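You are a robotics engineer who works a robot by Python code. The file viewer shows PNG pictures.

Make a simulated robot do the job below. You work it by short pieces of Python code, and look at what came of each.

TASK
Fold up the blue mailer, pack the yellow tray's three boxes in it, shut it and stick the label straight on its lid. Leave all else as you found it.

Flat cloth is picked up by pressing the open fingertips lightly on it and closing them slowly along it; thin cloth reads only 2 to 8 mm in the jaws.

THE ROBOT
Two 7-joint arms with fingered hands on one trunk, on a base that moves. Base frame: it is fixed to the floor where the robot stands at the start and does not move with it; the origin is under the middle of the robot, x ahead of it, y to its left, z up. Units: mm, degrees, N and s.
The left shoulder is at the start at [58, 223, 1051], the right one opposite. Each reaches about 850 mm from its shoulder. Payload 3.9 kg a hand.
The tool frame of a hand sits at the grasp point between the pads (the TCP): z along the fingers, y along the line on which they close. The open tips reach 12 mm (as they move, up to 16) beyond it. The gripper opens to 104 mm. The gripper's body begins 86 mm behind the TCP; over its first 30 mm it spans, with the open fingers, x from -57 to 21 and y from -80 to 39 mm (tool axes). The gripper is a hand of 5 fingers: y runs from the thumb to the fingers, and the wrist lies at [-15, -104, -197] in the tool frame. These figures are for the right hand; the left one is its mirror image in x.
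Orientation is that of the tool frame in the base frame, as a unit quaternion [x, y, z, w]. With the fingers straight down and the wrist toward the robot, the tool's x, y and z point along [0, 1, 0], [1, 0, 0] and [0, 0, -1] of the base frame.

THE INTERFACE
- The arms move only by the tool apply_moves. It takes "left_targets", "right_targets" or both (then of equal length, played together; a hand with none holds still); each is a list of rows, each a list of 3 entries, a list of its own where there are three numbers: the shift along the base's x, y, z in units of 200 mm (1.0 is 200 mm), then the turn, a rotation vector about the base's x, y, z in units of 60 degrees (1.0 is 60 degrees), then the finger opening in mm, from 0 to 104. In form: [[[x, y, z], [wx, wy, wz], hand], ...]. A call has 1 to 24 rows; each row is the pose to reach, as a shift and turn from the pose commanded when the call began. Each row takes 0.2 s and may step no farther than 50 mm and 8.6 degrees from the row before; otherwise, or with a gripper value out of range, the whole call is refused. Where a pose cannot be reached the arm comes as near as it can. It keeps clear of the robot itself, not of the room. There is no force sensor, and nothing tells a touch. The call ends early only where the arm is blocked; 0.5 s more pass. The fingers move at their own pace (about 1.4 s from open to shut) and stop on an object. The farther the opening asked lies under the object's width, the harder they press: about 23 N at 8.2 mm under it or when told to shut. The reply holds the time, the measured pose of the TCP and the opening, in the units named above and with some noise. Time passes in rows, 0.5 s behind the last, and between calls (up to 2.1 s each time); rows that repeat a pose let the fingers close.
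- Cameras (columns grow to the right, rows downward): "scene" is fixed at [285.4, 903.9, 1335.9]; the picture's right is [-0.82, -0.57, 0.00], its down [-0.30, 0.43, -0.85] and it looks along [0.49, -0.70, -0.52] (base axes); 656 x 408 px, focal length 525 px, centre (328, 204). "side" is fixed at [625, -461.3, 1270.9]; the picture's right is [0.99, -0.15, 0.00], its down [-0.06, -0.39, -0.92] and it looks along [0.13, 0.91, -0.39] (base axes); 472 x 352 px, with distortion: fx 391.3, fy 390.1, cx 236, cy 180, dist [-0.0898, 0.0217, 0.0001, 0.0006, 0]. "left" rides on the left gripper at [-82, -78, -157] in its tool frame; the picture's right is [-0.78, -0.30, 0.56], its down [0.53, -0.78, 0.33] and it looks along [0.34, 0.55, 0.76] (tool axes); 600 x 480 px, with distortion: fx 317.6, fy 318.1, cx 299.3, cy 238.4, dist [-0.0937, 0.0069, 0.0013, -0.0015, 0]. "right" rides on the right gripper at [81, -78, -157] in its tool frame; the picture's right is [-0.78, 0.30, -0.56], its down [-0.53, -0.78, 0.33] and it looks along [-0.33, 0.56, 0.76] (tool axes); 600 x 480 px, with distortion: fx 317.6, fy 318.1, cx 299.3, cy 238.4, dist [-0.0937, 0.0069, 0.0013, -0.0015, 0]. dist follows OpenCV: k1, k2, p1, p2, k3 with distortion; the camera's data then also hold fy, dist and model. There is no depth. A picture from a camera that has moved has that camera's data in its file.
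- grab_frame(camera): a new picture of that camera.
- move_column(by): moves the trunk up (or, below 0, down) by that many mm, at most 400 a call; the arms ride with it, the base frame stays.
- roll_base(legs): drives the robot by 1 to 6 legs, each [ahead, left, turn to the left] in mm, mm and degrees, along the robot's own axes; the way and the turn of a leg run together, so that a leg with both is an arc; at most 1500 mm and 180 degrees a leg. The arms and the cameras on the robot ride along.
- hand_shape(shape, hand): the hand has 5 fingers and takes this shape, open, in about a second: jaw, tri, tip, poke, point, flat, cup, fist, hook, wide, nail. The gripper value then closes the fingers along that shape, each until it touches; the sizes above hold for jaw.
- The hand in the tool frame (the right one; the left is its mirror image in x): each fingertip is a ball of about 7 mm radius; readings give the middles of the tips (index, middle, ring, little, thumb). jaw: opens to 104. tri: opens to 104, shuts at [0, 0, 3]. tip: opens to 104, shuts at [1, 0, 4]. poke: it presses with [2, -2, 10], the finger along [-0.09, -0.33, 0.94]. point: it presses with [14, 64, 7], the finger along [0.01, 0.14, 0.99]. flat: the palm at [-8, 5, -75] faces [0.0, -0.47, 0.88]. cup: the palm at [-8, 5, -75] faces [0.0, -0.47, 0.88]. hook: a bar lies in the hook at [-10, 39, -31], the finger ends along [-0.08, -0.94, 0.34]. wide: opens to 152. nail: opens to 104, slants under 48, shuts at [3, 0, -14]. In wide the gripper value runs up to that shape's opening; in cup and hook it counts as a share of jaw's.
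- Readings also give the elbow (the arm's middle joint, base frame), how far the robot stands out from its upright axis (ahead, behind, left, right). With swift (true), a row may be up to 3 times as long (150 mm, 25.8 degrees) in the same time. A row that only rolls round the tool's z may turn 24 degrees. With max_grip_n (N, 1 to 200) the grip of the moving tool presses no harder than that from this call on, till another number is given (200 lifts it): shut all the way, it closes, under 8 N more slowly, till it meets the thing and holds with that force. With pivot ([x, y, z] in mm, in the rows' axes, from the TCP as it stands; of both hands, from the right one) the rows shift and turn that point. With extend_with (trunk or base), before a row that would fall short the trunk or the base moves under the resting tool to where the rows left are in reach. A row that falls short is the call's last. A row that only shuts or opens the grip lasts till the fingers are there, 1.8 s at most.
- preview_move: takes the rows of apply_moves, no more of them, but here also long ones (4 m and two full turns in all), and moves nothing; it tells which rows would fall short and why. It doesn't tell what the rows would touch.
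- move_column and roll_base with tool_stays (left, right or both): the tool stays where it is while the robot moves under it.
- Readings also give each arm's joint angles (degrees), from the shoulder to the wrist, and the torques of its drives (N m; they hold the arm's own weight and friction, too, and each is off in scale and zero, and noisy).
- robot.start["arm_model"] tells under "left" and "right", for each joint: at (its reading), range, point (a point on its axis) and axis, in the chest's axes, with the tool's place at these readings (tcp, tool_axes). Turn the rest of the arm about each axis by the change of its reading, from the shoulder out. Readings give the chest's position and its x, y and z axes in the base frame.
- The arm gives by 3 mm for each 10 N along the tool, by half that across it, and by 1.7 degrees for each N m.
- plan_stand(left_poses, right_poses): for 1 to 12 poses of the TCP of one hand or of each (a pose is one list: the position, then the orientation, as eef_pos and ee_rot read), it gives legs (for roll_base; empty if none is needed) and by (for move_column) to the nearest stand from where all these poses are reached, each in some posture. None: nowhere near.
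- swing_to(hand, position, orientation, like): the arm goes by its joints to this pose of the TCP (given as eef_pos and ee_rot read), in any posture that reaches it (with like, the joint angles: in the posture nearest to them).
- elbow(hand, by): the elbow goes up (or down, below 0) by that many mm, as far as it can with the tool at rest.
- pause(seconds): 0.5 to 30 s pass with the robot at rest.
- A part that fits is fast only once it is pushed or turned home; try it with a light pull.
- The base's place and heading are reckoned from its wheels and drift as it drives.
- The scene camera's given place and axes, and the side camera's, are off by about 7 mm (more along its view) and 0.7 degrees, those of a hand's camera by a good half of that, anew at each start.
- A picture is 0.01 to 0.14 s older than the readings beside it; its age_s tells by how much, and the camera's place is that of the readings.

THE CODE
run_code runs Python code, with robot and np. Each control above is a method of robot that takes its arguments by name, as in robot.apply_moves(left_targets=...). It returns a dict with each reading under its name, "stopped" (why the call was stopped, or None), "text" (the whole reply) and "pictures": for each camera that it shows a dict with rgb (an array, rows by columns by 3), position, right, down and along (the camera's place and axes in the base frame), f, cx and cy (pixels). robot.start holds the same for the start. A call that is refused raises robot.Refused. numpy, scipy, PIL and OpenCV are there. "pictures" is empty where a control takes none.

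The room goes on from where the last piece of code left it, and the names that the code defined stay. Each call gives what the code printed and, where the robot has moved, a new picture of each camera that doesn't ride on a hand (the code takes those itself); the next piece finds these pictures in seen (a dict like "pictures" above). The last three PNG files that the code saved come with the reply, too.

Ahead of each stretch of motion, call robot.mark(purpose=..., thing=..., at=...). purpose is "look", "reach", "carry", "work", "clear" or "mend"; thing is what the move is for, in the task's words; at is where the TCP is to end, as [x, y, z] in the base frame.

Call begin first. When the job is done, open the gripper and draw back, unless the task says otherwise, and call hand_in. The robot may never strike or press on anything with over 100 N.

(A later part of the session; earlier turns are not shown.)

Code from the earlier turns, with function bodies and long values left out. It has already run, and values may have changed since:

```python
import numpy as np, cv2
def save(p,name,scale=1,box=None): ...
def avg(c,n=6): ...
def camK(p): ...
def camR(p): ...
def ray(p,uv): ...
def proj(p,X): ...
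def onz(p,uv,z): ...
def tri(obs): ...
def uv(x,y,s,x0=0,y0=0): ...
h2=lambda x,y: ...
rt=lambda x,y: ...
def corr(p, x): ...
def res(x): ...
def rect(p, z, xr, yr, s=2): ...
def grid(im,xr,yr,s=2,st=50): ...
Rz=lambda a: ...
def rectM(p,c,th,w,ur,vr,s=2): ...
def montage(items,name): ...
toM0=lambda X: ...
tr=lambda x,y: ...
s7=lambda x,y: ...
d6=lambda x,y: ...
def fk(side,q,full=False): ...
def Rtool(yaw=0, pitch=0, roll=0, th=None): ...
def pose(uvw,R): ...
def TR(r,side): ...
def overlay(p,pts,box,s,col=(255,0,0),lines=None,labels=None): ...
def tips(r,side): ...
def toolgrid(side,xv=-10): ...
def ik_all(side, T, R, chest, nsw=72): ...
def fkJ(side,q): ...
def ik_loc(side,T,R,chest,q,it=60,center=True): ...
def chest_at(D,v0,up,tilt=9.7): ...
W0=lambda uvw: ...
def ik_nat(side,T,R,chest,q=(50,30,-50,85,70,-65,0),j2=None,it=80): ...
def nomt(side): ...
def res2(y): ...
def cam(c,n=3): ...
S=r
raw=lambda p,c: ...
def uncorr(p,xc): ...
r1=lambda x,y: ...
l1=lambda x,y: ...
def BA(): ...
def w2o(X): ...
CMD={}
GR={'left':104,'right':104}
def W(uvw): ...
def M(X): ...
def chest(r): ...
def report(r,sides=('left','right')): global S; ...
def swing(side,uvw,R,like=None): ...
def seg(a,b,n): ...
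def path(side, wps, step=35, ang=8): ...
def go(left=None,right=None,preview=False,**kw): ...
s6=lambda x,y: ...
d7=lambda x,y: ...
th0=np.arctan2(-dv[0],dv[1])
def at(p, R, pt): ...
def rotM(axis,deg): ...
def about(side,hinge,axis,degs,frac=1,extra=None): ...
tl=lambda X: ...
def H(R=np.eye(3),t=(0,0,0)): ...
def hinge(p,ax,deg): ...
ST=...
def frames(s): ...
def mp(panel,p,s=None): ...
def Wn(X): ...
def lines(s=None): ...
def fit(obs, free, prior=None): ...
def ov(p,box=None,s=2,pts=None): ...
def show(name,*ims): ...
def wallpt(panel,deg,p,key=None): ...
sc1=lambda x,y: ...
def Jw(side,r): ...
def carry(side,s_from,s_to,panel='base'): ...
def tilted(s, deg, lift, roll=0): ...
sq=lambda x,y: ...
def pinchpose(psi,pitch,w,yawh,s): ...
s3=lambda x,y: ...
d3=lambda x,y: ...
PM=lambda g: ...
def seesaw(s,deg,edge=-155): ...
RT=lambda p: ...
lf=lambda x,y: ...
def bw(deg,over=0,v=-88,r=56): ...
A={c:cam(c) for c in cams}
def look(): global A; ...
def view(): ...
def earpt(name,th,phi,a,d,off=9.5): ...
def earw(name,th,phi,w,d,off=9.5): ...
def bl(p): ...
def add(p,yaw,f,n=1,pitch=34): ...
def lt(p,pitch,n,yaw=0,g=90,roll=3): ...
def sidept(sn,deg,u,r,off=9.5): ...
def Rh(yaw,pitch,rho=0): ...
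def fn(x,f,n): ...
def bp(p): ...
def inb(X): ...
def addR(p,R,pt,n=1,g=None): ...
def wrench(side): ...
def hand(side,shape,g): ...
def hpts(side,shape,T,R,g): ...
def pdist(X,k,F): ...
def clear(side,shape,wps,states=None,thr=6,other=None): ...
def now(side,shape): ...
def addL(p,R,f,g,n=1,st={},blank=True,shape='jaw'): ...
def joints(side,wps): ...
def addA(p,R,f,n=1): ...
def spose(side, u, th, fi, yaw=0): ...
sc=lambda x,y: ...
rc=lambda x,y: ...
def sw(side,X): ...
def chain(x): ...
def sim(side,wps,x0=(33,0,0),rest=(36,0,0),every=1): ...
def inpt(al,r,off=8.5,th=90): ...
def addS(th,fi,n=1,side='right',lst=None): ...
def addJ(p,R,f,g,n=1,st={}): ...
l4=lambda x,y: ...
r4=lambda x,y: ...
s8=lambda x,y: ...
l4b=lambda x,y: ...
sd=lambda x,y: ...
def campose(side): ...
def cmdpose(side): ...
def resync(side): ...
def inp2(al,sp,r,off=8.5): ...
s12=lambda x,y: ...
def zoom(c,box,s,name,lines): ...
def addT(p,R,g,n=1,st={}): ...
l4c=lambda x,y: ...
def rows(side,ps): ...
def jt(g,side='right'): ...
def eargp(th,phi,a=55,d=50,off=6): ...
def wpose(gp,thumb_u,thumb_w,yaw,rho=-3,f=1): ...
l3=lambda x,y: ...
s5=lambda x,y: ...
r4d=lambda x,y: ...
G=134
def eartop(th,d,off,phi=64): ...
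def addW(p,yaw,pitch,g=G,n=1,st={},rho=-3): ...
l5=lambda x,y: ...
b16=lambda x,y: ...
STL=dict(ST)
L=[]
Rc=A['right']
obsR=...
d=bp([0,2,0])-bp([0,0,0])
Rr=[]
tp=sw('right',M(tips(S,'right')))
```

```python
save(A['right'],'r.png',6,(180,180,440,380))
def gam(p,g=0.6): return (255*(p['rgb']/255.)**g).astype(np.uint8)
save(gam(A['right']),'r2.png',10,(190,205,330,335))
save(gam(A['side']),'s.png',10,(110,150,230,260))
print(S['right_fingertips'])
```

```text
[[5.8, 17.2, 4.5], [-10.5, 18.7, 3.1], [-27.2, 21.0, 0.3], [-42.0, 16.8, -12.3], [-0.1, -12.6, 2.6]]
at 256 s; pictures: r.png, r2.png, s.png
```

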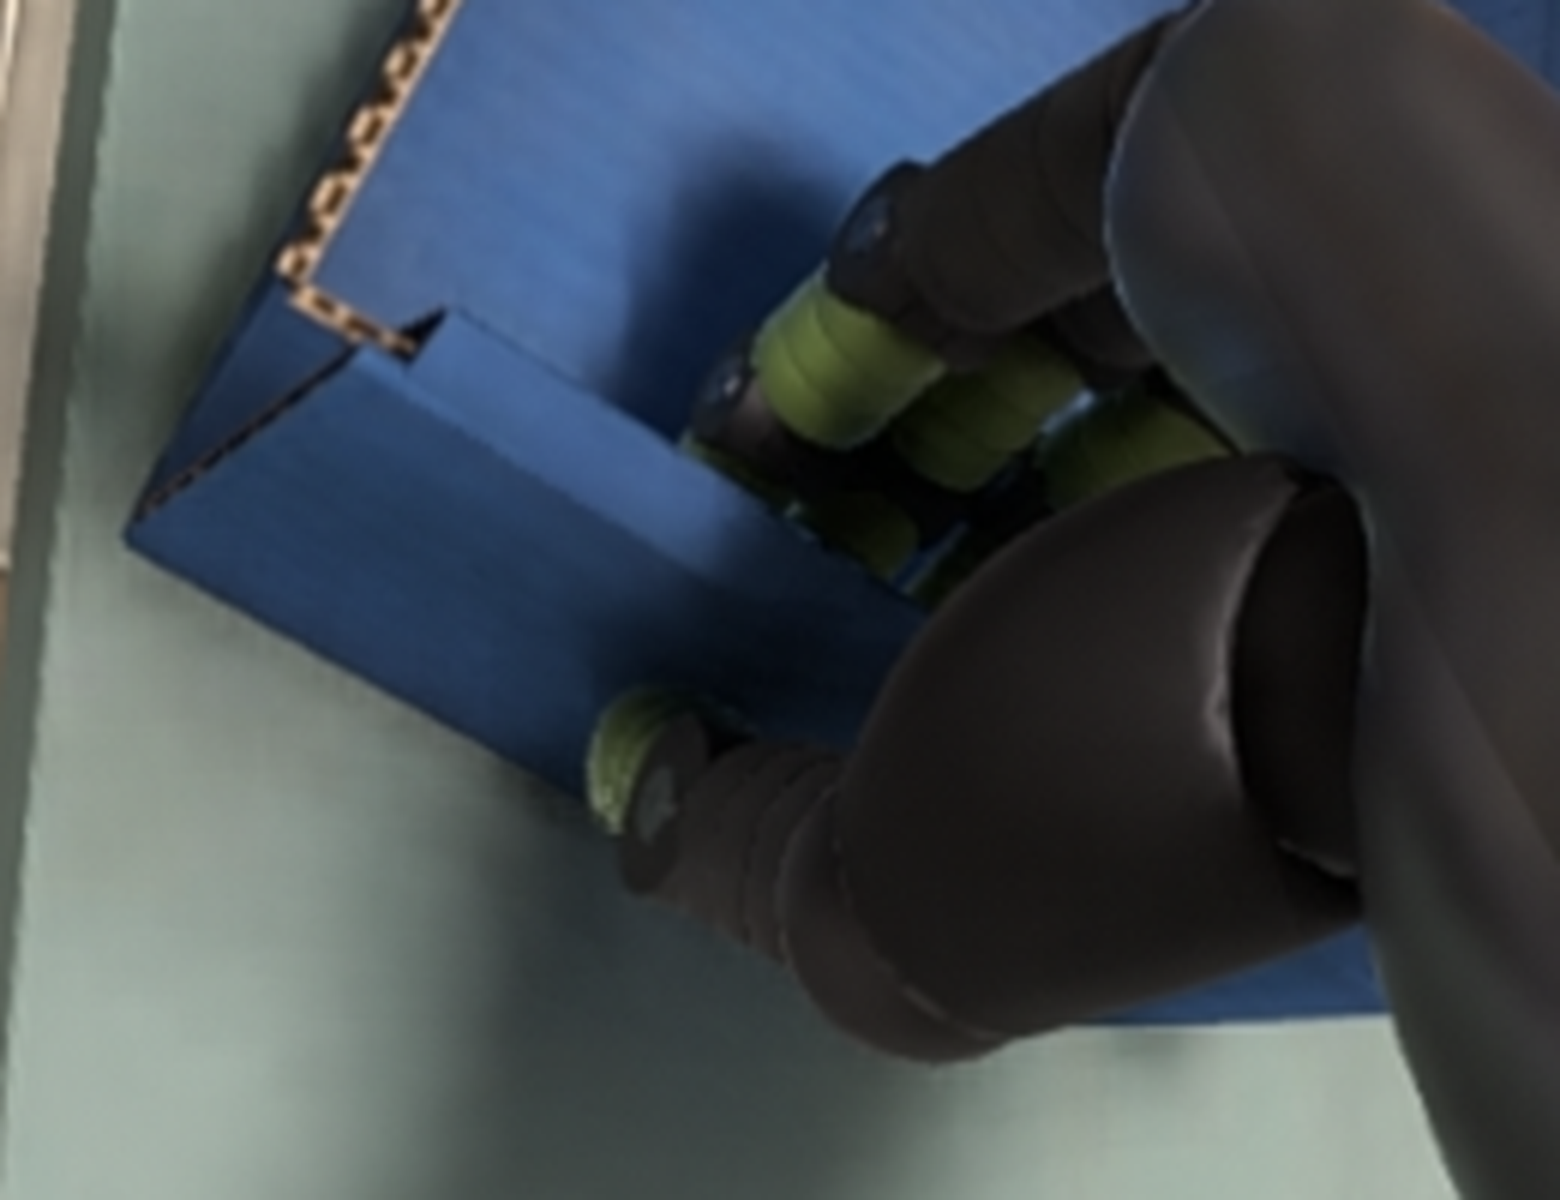

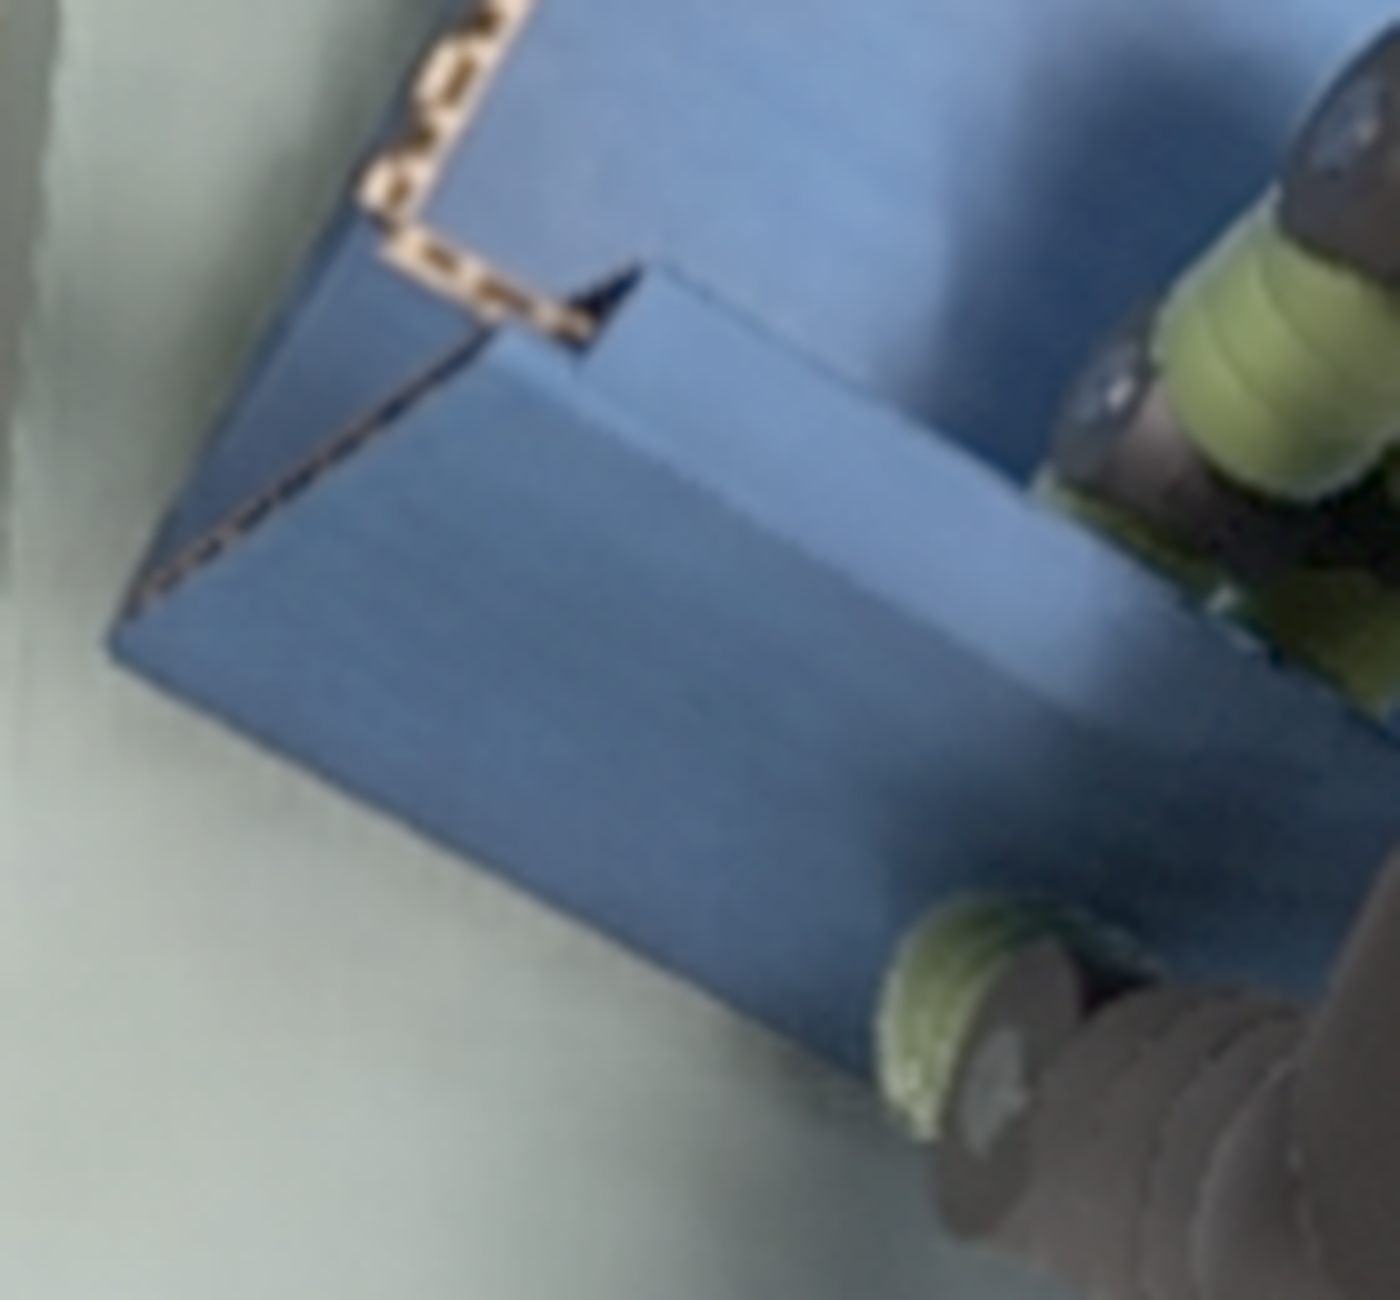

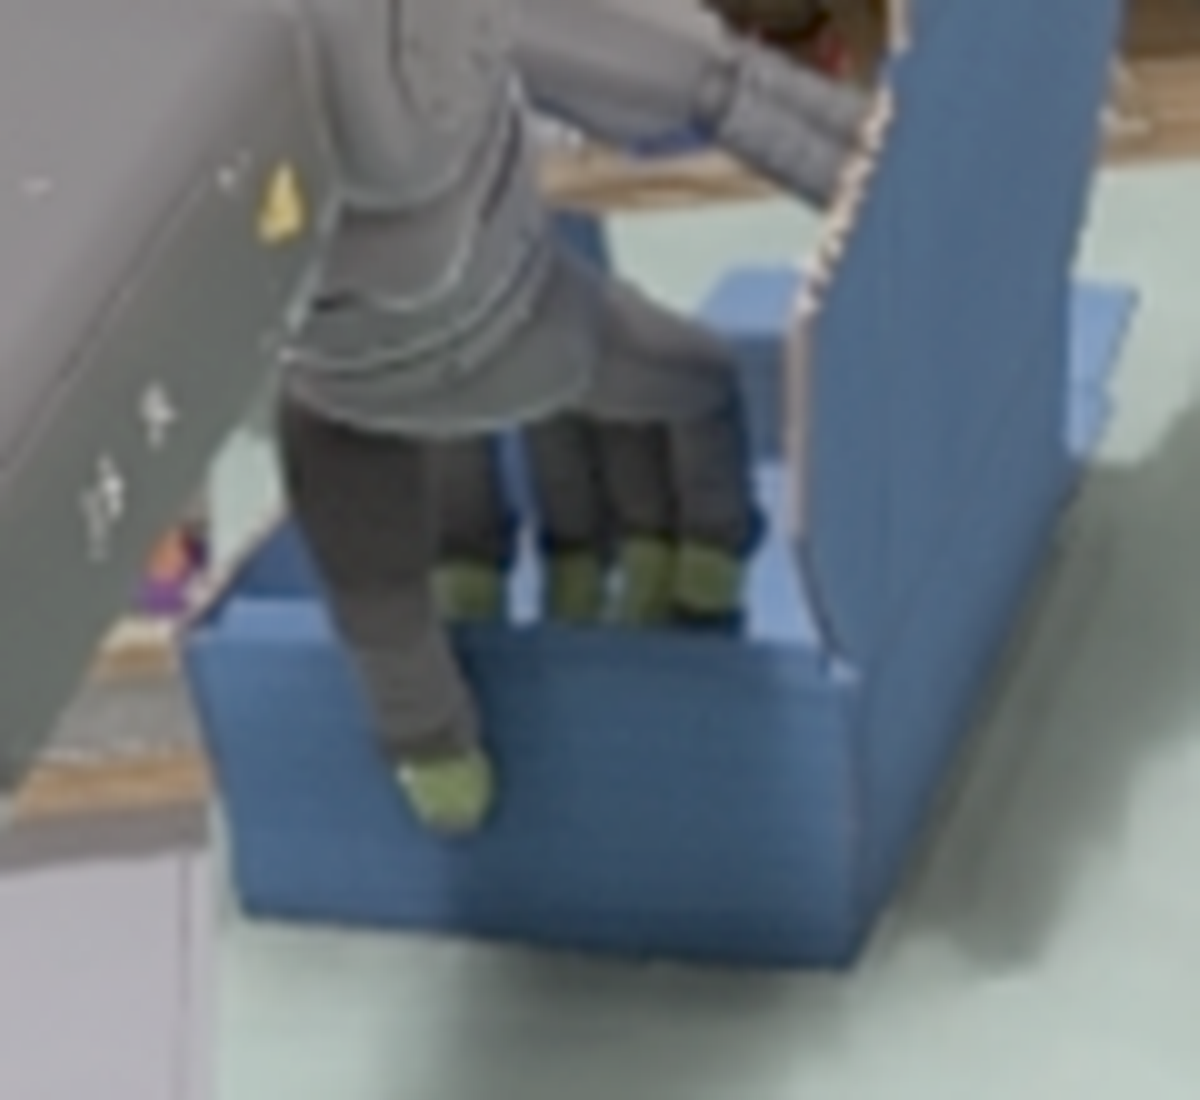

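```python
r=robot.pause(seconds=0.5); report(r); print(S['right_fingertips']); print(sw('right',M(tips(S,'right'))).round(1).tolist()); wrench('right'); wrench('left')
look()
r6=lambda x,y:np.array(uv(x,y,6,180,180))
save(gam(A['right']),'r.png',6,(180,180,440,380))
```

```text
left tcp [-41.29 109.4   33.61] err [-0.19  1.7   0.14] 0.5deg g 133.8 q [ 18.  17. -31. 125.  -0. -88.  36.] tq [10.33, 1.29, 2.31, 4.21, -0.28, 0.65, -0.2]
   tips [[30.4, 102.9, 53.3], [31.4, 119.2, 50.3], [31.8, 136.2, 52.9], [24.4, 152.4, 70.8], [-116.4, 111.3, 30.0]]
right tcp [-98.49 -65.57  40.51] err [ 1.21  0.84 -0.87] 0.4deg g 15.4 q [ 46.  38. -54. 118.  62. -73.  -3.] tq [12.16, 2.84, 5.4, 4.62, 0.02, 0.85, 0.17]
   tips [[-98.2, -50.2, 35.5], [-82.6, -56.3, 36.8], [-66.2, -60.6, 40.0], [-53.8, -70.6, 52.0], [-102.0, -74.7, 40.1]]
[[5.8, 14.4, 4.3], [-10.9, 15.0, 3.0], [-27.7, 17.4, -0.3], [-43.0, 12.6, -12.0], [-0.4, -9.8, 0.9]]
[[19.6, 36.5], [20.3, 37.8], [22.9, 41.0], [18.7, 53.0], [-4.4, 41.1]]
right rot [-0.39  0.08  0.19] M [-0.23  0.05  0.11] F [ 8.1  5.7 -3.1]
left rot [-0.37 -0.15 -0.2 ] M [-0.22 -0.09 -0.12] F [-1.1 11.3  0. ]
at 256 s; pictures: scene, side, a.png, b.png, r.png
```

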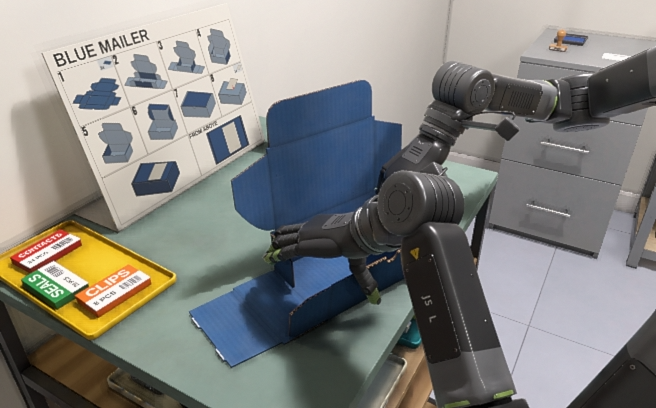

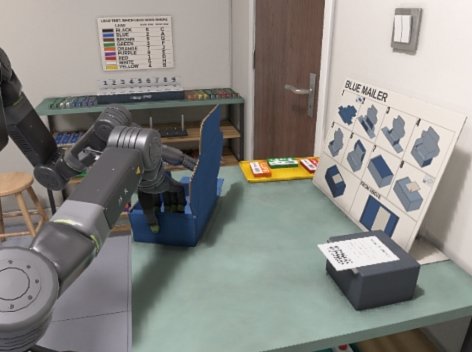

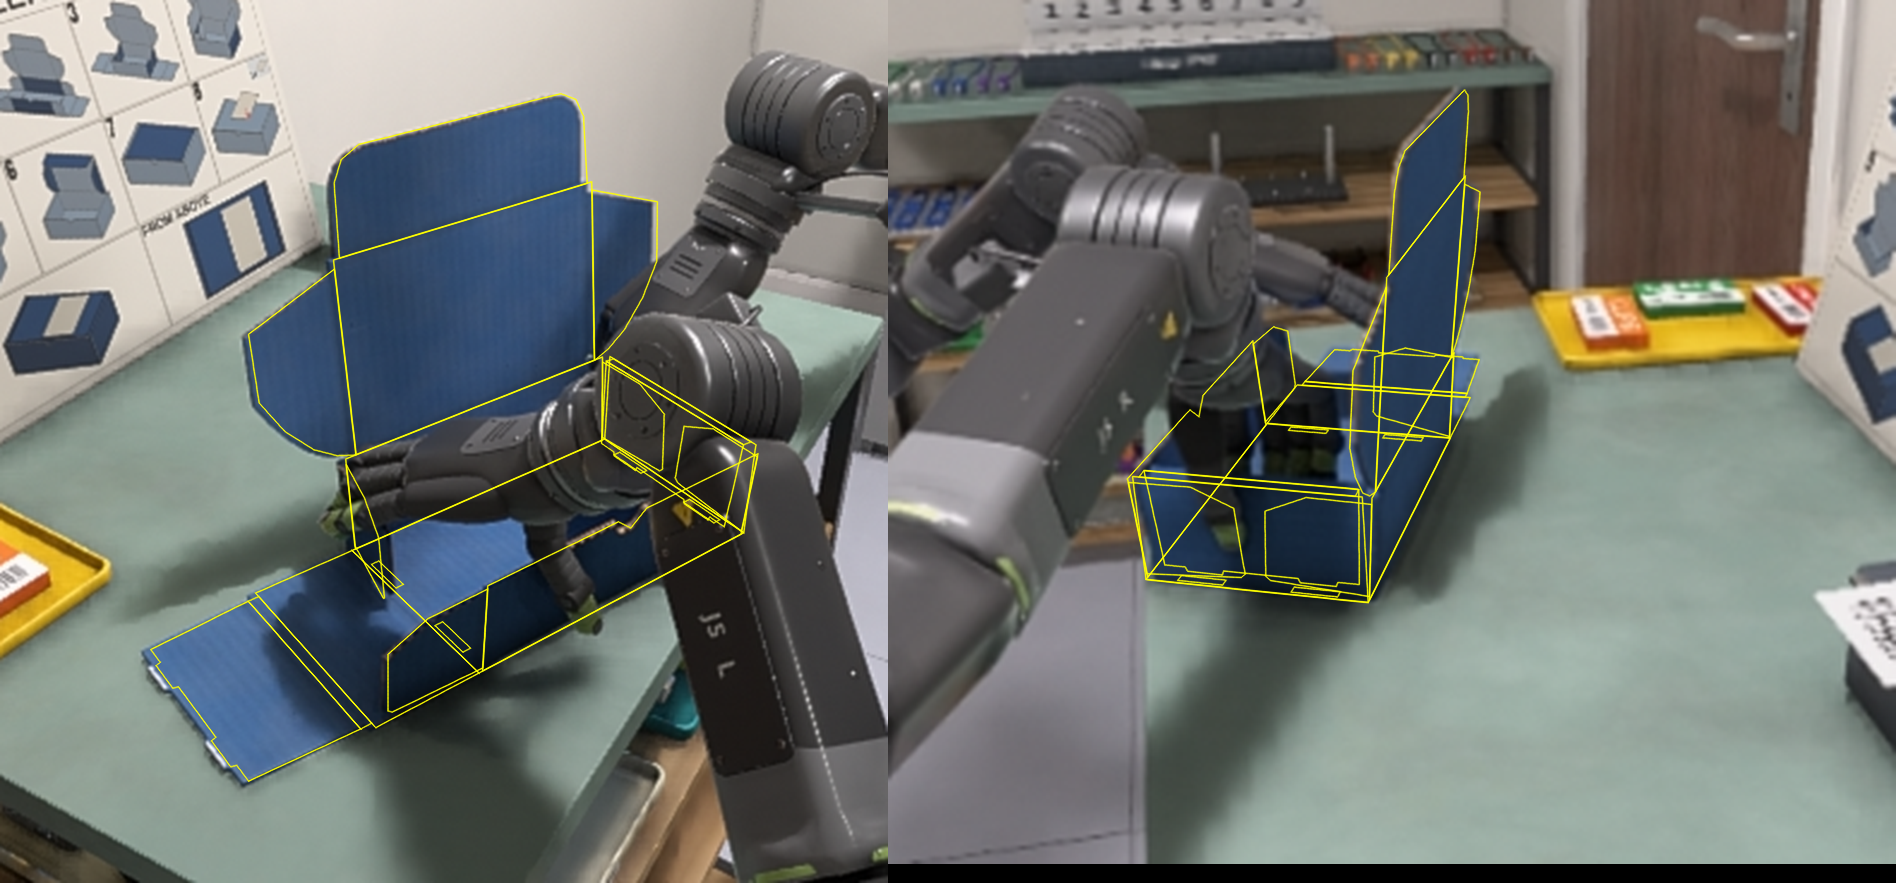

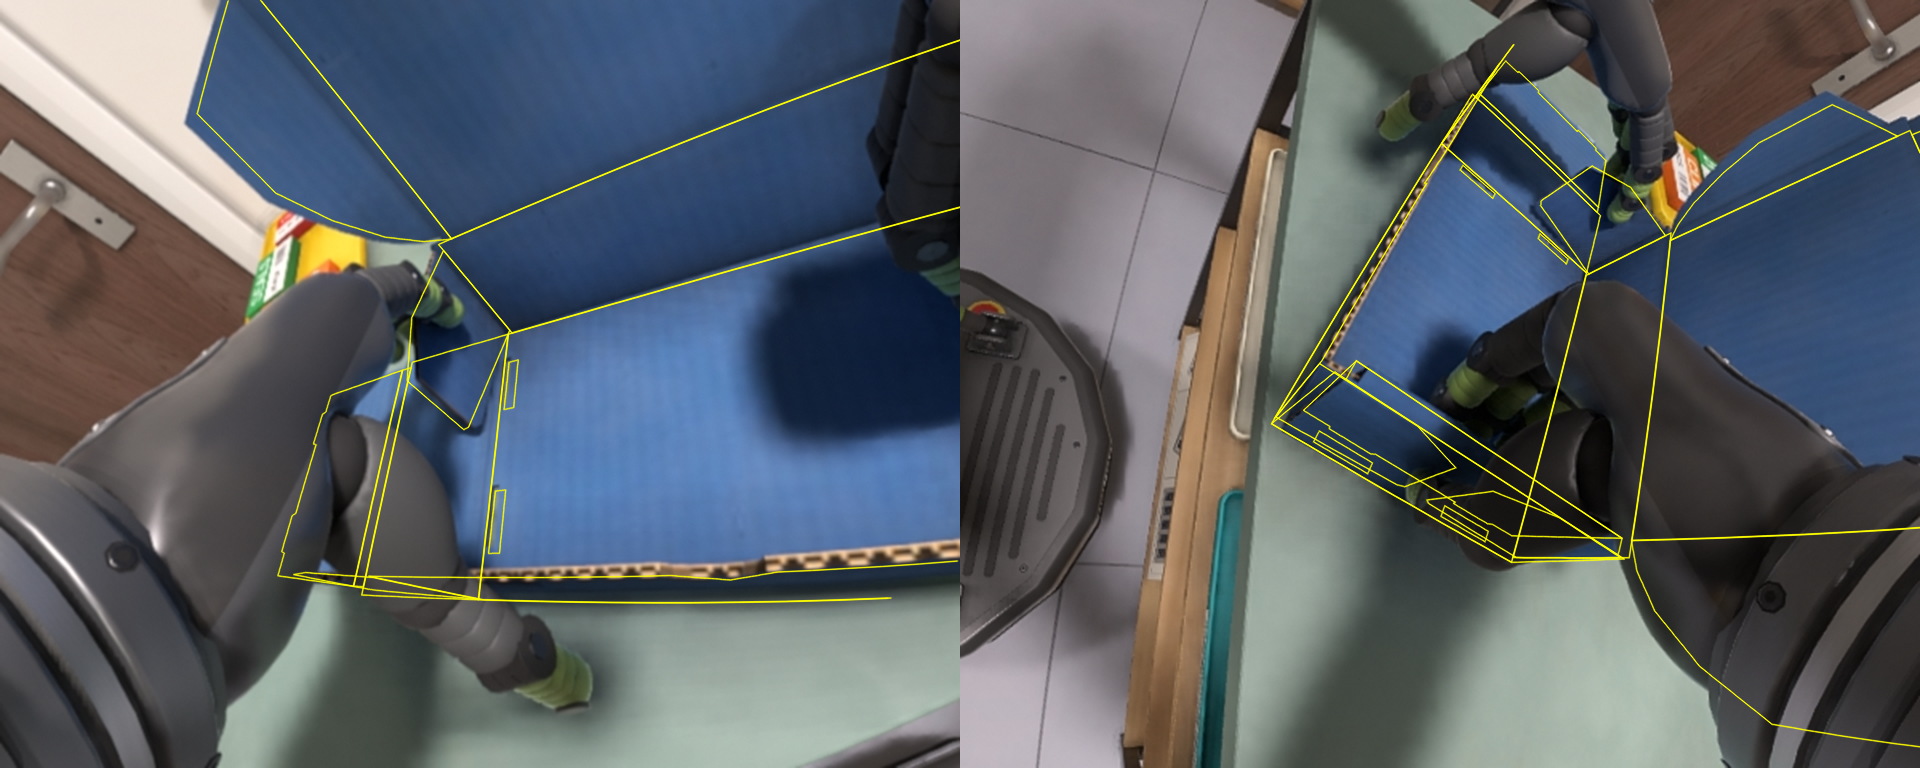

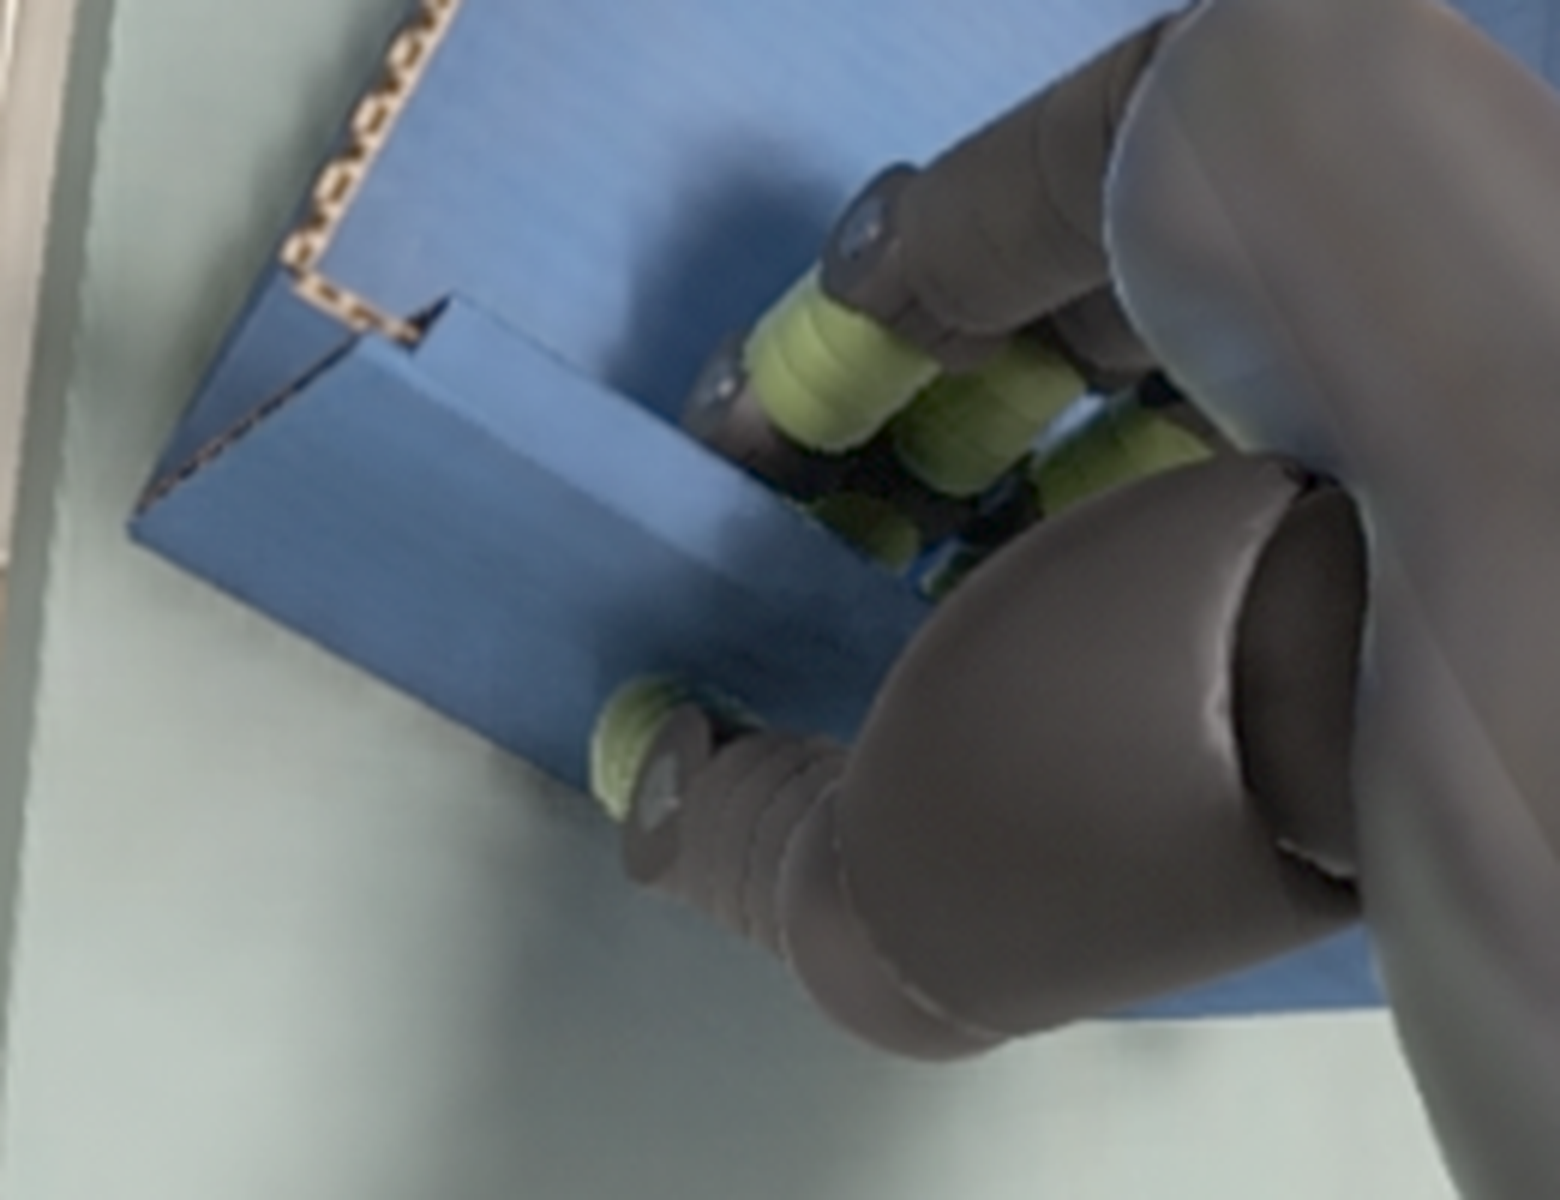

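```python
T=M(CMD['right'][0])
Rr=[(T+[0,0,-1],None,0,1),(None,None,0,3),(T+[0,0,-9],None,0,3)]
robot.mark(purpose='work',thing='blue mailer: press the right inner wall home',at=W(Rr[-1][0]).tolist())
r=go(right=Rr); print(S['right_fingertips']); print(sw('right',M(tips(S,'right'))).round(1).tolist()); wrench('right'); wrench('left')
look()
save(gam(A['right']),'r.png',6,(180,180,440,380))
```

```text
left tcp [-41.91 109.15  33.51] err [-0.81  1.45  0.04] 0.4deg g 133.8 q [ 18.  17. -31. 125.   0. -88.  36.] tq [10.34, -0.16, 2.42, 4.62, -0.23, 0.58, -0.17]
   tips [[29.8, 102.8, 53.2], [30.8, 119.2, 50.2], [31.1, 136.2, 52.8], [23.6, 152.3, 70.7], [-117.1, 110.9, 29.9]]
right tcp [-99.85 -66.15  38.71] err [-0.15  0.25  6.33] 0.7deg g 13.7 q [ 46.  38. -54. 118.  61. -73.  -4.] tq [6.65, 4.52, 1.35, 1.2, -0.49, 0.15, 0.05]
   tips [[-99.2, -52.7, 34.0], [-85.1, -56.9, 35.4], [-68.7, -63.3, 39.5], [-56.1, -70.5, 51.0], [-103.7, -74.1, 37.7]]
  >> right joints allow a turn about the tool's z of: [80.0, -190.0]
[[4.7, 12.8, 4.1], [-9.9, 14.4, 2.8], [-27.5, 14.8, -1.2], [-42.0, 12.7, -12.5], [0.4, -8.8, 1.4]]
[[16.9, 35.0], [18.7, 36.4], [19.4, 40.5], [17.9, 52.0], [-4.5, 38.7]]
right rot [-0.28 -0.42  0.42] M [-0.16 -0.25  0.25] F [-1.1  0.8 21.1]
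left rot [-0.39 -0.14 -0.04] M [-0.23 -0.08 -0.03] F [-5.3  9.6 -0.6]
at 258 s; pictures: scene, side, a.png, b.png, r.png
```

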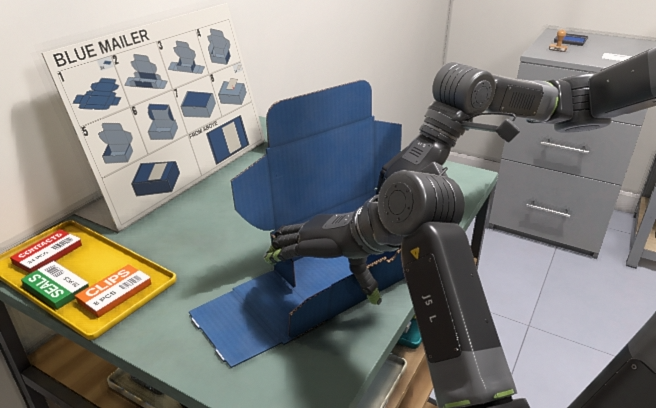

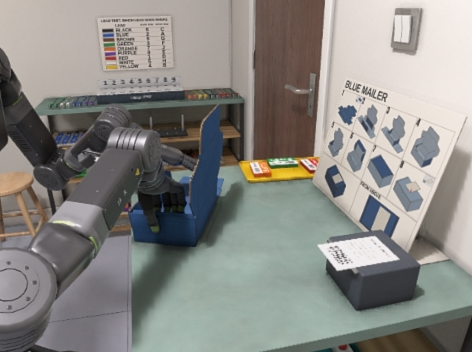

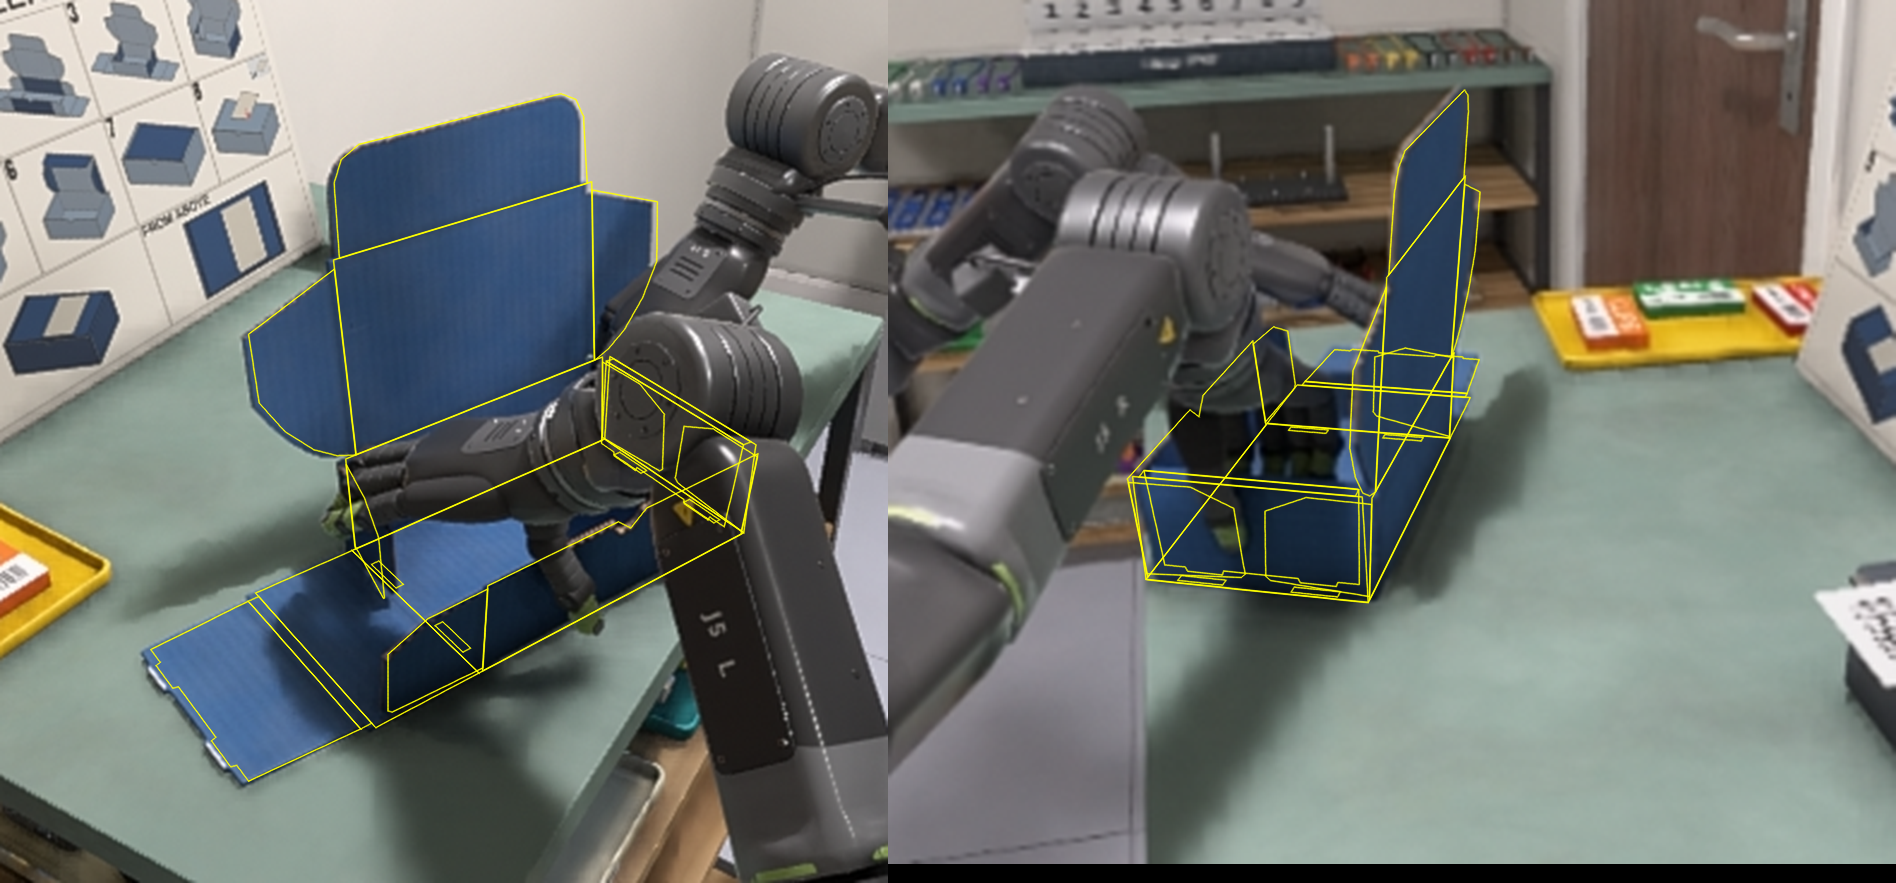

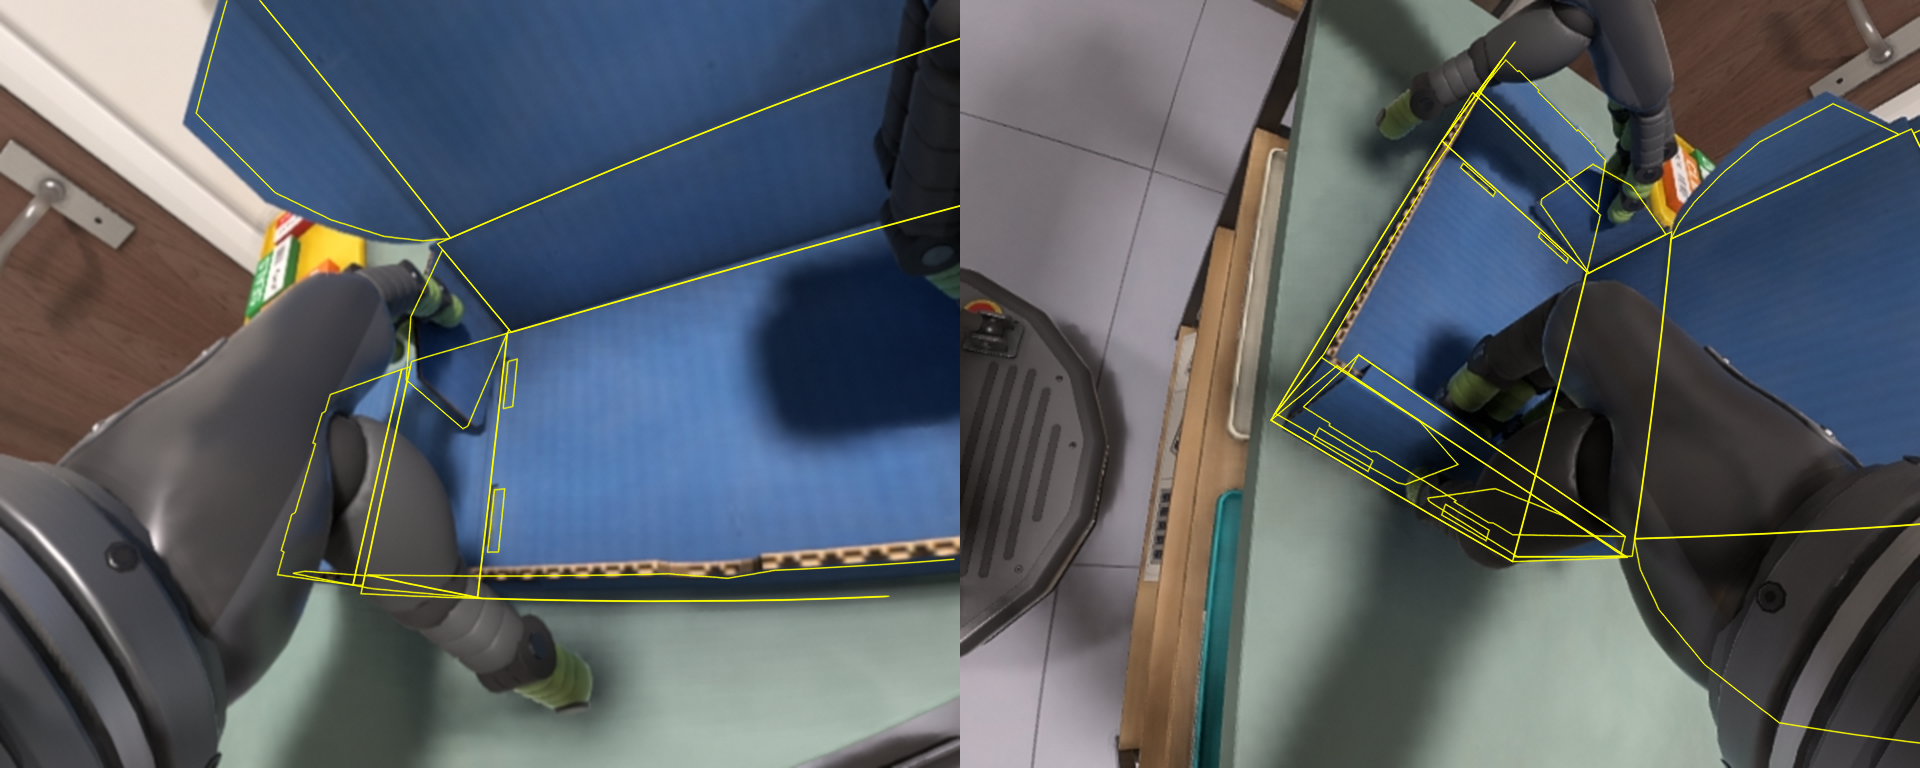

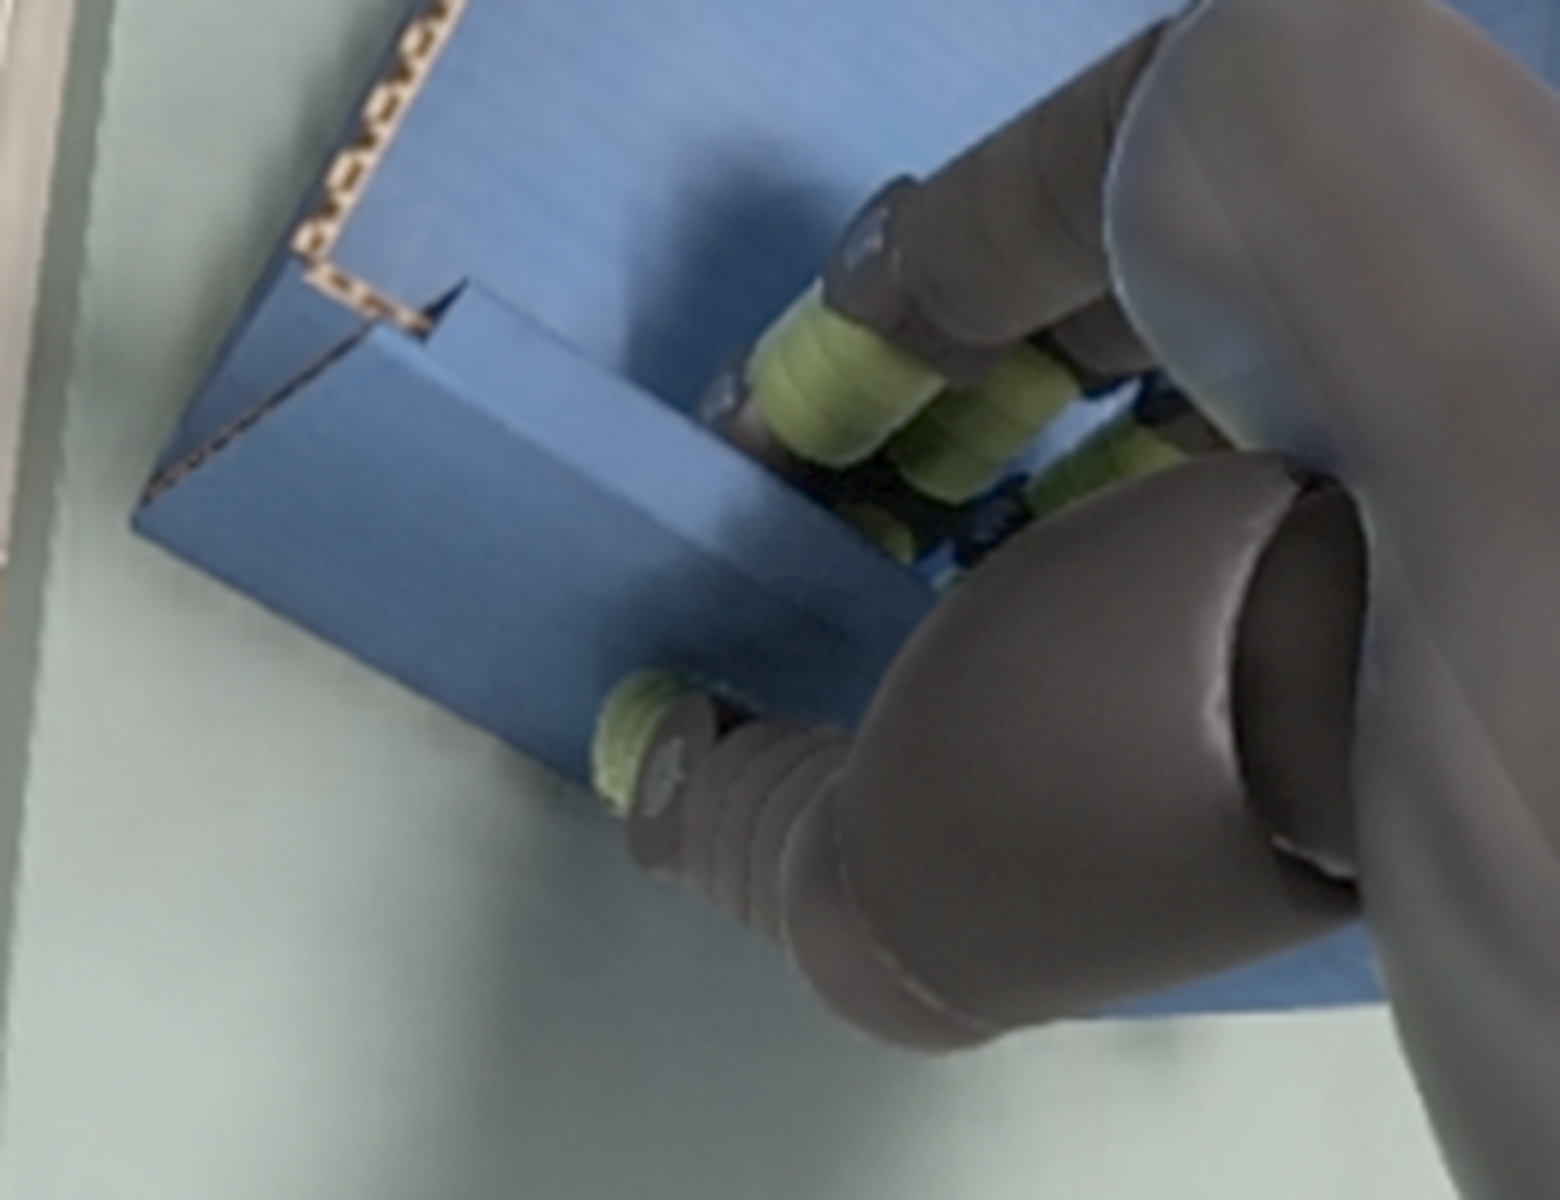

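```python
r6=lambda x,y:np.array(uv(x,y,6,180,180)); P=A['left']; Rc=A['right']; Sc=A['scene']; a24=lambda x,y:np.array(uv(x,y,2.4,130,40))
obs=[(Rc,r6(130,522),'outR',(-68,-107,-2)),(Rc,r6(372,332),'outR',(-68,-176,-2)),(Rc,r6(293,245),'front',(-134,-104.5,-2)),(P,b16(508,332),'base',(68,107)),(P,b16(441,238),'back',(135.5,97)),(P,b16(657,567),'front',(-134,11,-1)),(P,b16(762,560),'front',(-134,-11,-1)),(Sc,a24(141,654),'inL',(60,248)),(Sc,a24(244,786),'inL',(-60,248)),(Sc,a24(587,184),'lid',(264,-97)),(Sc,a24(326,262),'lid',(264,97))]
fit(obs,['u','v','yaw','front','back','outR']); yB=ST['yaw']
print(sw('right',M(tips(S,'right'))).round(1).tolist()); print(inb(M(tips(S,'left'))).round(1).tolist())
ST.update(spR=90,inR=90,earLB=76)
L=[];SS=[]
def addTh(p,yaw,pitch,g,n=1,st={},rho=0):
    R=Rh(yB+yaw,pitch,rho); t=jt(g,'left'); T=at(bp(p),R,t[4]); L.append((T,R,g,n)); SS.append(st); print(g,inb(T+t@(Rz(th0).T@R).T)[[0,1,2,4]].round().tolist())
w84=dict(front=84,back=84,earLB=65)
addTh([-101,62,50],20,12,128,1,w84); addTh([-94,118,44],12,17,100,2,w84); addTh([-86,153,38],7,9,72,2,w84)
for ph,g,yaw,p in[(12,60,6,4),(45,46,5,1),(76,38,4,0),(106,33,3,0),(130,46,3,0),(150,63,3,0),(164,80,3,0),(172,92,3,0)]:
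    q=inb(earw('earLF',85,ph,37,45,9))[0]; addTh(q,yaw,p,g,1,dict(front=85,back=85,earLF=ph,earLB=max(ph,65),end=1))
addTh(q+[1,0,3],3,0,92,1,dict(front=85,back=85,earLF=172,earLB=172,end=1)); nb=len(L)
addTh(q+[6,6,48],0,2,80,2,dict(front=84,back=84,earLF=160,earLB=160,end=1))
clear('left','jaw',L,SS,thr=7,other=now('right','jaw')); go(left=L,preview=True)
```

```text
{'u': -46.0, 'v': 25.7, 'yaw': -22.9, 'front': 85.4, 'back': 87.0, 'outR': 88.9} res [[-1.0, -1.1], [0.7, 0.4], [3.5, -0.6], [-4.3, -0.2], [1.5, 0.7], [0.5, -0.1], [0.3, 1.0], [1.2, -1.0], [-0.1, -1.5], [-0.6, -0.9], [0.8, -0.1]]
[[14.1, 35.0], [15.7, 36.4], [16.2, 40.5], [14.5, 52.0], [-7.4, 38.7]]
[[39.8, 100.6, 53.2], [34.4, 116.0, 50.2], [28.0, 131.8, 52.8], [14.9, 143.7, 70.7], [-98.6, 50.8, 29.9]]
128 [[32.0, 103.0, 79.0], [27.0, 120.0, 78.0], [21.0, 135.0, 81.0], [-101.0, 62.0, 50.0]]
100 [[15.0, 135.0, 77.0], [12.0, 152.0, 76.0], [8.0, 168.0, 80.0], [-94.0, 118.0, 44.0]]
72 [[0.0, 158.0, 51.0], [-2.0, 174.0, 50.0], [-3.0, 191.0, 54.0], [-86.0, 153.0, 38.0]]
60 [[4.0, 152.0, 41.0], [3.0, 169.0, 41.0], [2.0, 186.0, 45.0], [-71.0, 150.0, 37.0]]
46 [[16.0, 142.0, 37.0], [14.0, 159.0, 37.0], [14.0, 175.0, 41.0], [-46.0, 143.0, 37.0]]
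38 [[24.0, 122.0, 36.0], [23.0, 139.0, 36.0], [22.0, 155.0, 40.0], [-30.0, 124.0, 37.0]]
33 [[23.0, 97.0, 36.0], [22.0, 114.0, 36.0], [22.0, 131.0, 40.0], [-25.0, 101.0, 37.0]]
46 [[30.0, 80.0, 36.0], [30.0, 97.0, 36.0], [30.0, 113.0, 40.0], [-31.0, 82.0, 37.0]]
63 [[37.0, 68.0, 36.0], [36.0, 85.0, 35.0], [37.0, 102.0, 39.0], [-41.0, 70.0, 37.0]]
80 [[45.0, 63.0, 36.0], [44.0, 80.0, 35.0], [44.0, 96.0, 39.0], [-50.0, 64.0, 37.0]]
92 [[51.0, 61.0, 36.0], [50.0, 78.0, 35.0], [50.0, 95.0, 39.0], [-56.0, 61.0, 37.0]]
92 [[52.0, 61.0, 39.0], [51.0, 78.0, 38.0], [51.0, 95.0, 42.0], [-55.0, 61.0, 40.0]]
80 [[45.0, 61.0, 87.0], [45.0, 78.0, 87.0], [46.0, 95.0, 91.0], [-50.0, 67.0, 85.0]]
0 wp 0 {'earLB': (-3.5, 'r2')}
1 wp 1 {}
2 wp 1 {}
3 wp 2 {}
4 wp 2 {'earLF': (6.2, 't2')}
5 wp 3 {'earLF': (-0.5, 't2')}
6 wp 4 {'earLF': (-0.7, 't2'), 'earLB': (2.3, 'i2')}
7 wp 5 {'earLF': (-1.5, 't2'), 'earLB': (-3.6, 'i2')}
8 wp 6 {'earLF': (-3.2, 't2'), 'earLB': (-6.8, 'i2')}
9 wp 7 {'earLF': (-3.0, 't2'), 'earLB': (-8.9, 'i2')}
10 wp 8 {'earLF': (-1.7, 't2'), 'earLB': (-2.9, 'i2')}
11 wp 9 {'lid': (6.1, 'm1'), 'earLF': (-0.5, 't2'), 'earLB': (1.3, 'm2')}
12 wp 10 {'lid': (4.8, 'm1'), 'earLF': (-0.5, 't2'), 'earLB': (2.4, 'm2')}
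13 wp 11 {'back': (6.8, 'm2'), 'lid': (4.1, 'm1'), 'earLF': (0.7, 't2'), 'earLB': (2.1, 'm2')}
14 wp 12 {'earLF': (-2.1, 't2'), 'earLB': (1.8, 'i2')}
15 wp 12 {}
16 rows: every row is in reach
left fingertips at the last pose, as now bent (base frame): [[705.0, 381.0, 921.0], [710.0, 397.0, 919.0], [716.0, 412.0, 923.0], [715.0, 429.0, 943.0], [565.0, 433.0, 917.0]]
at 258 s; pictures: scene, side
```

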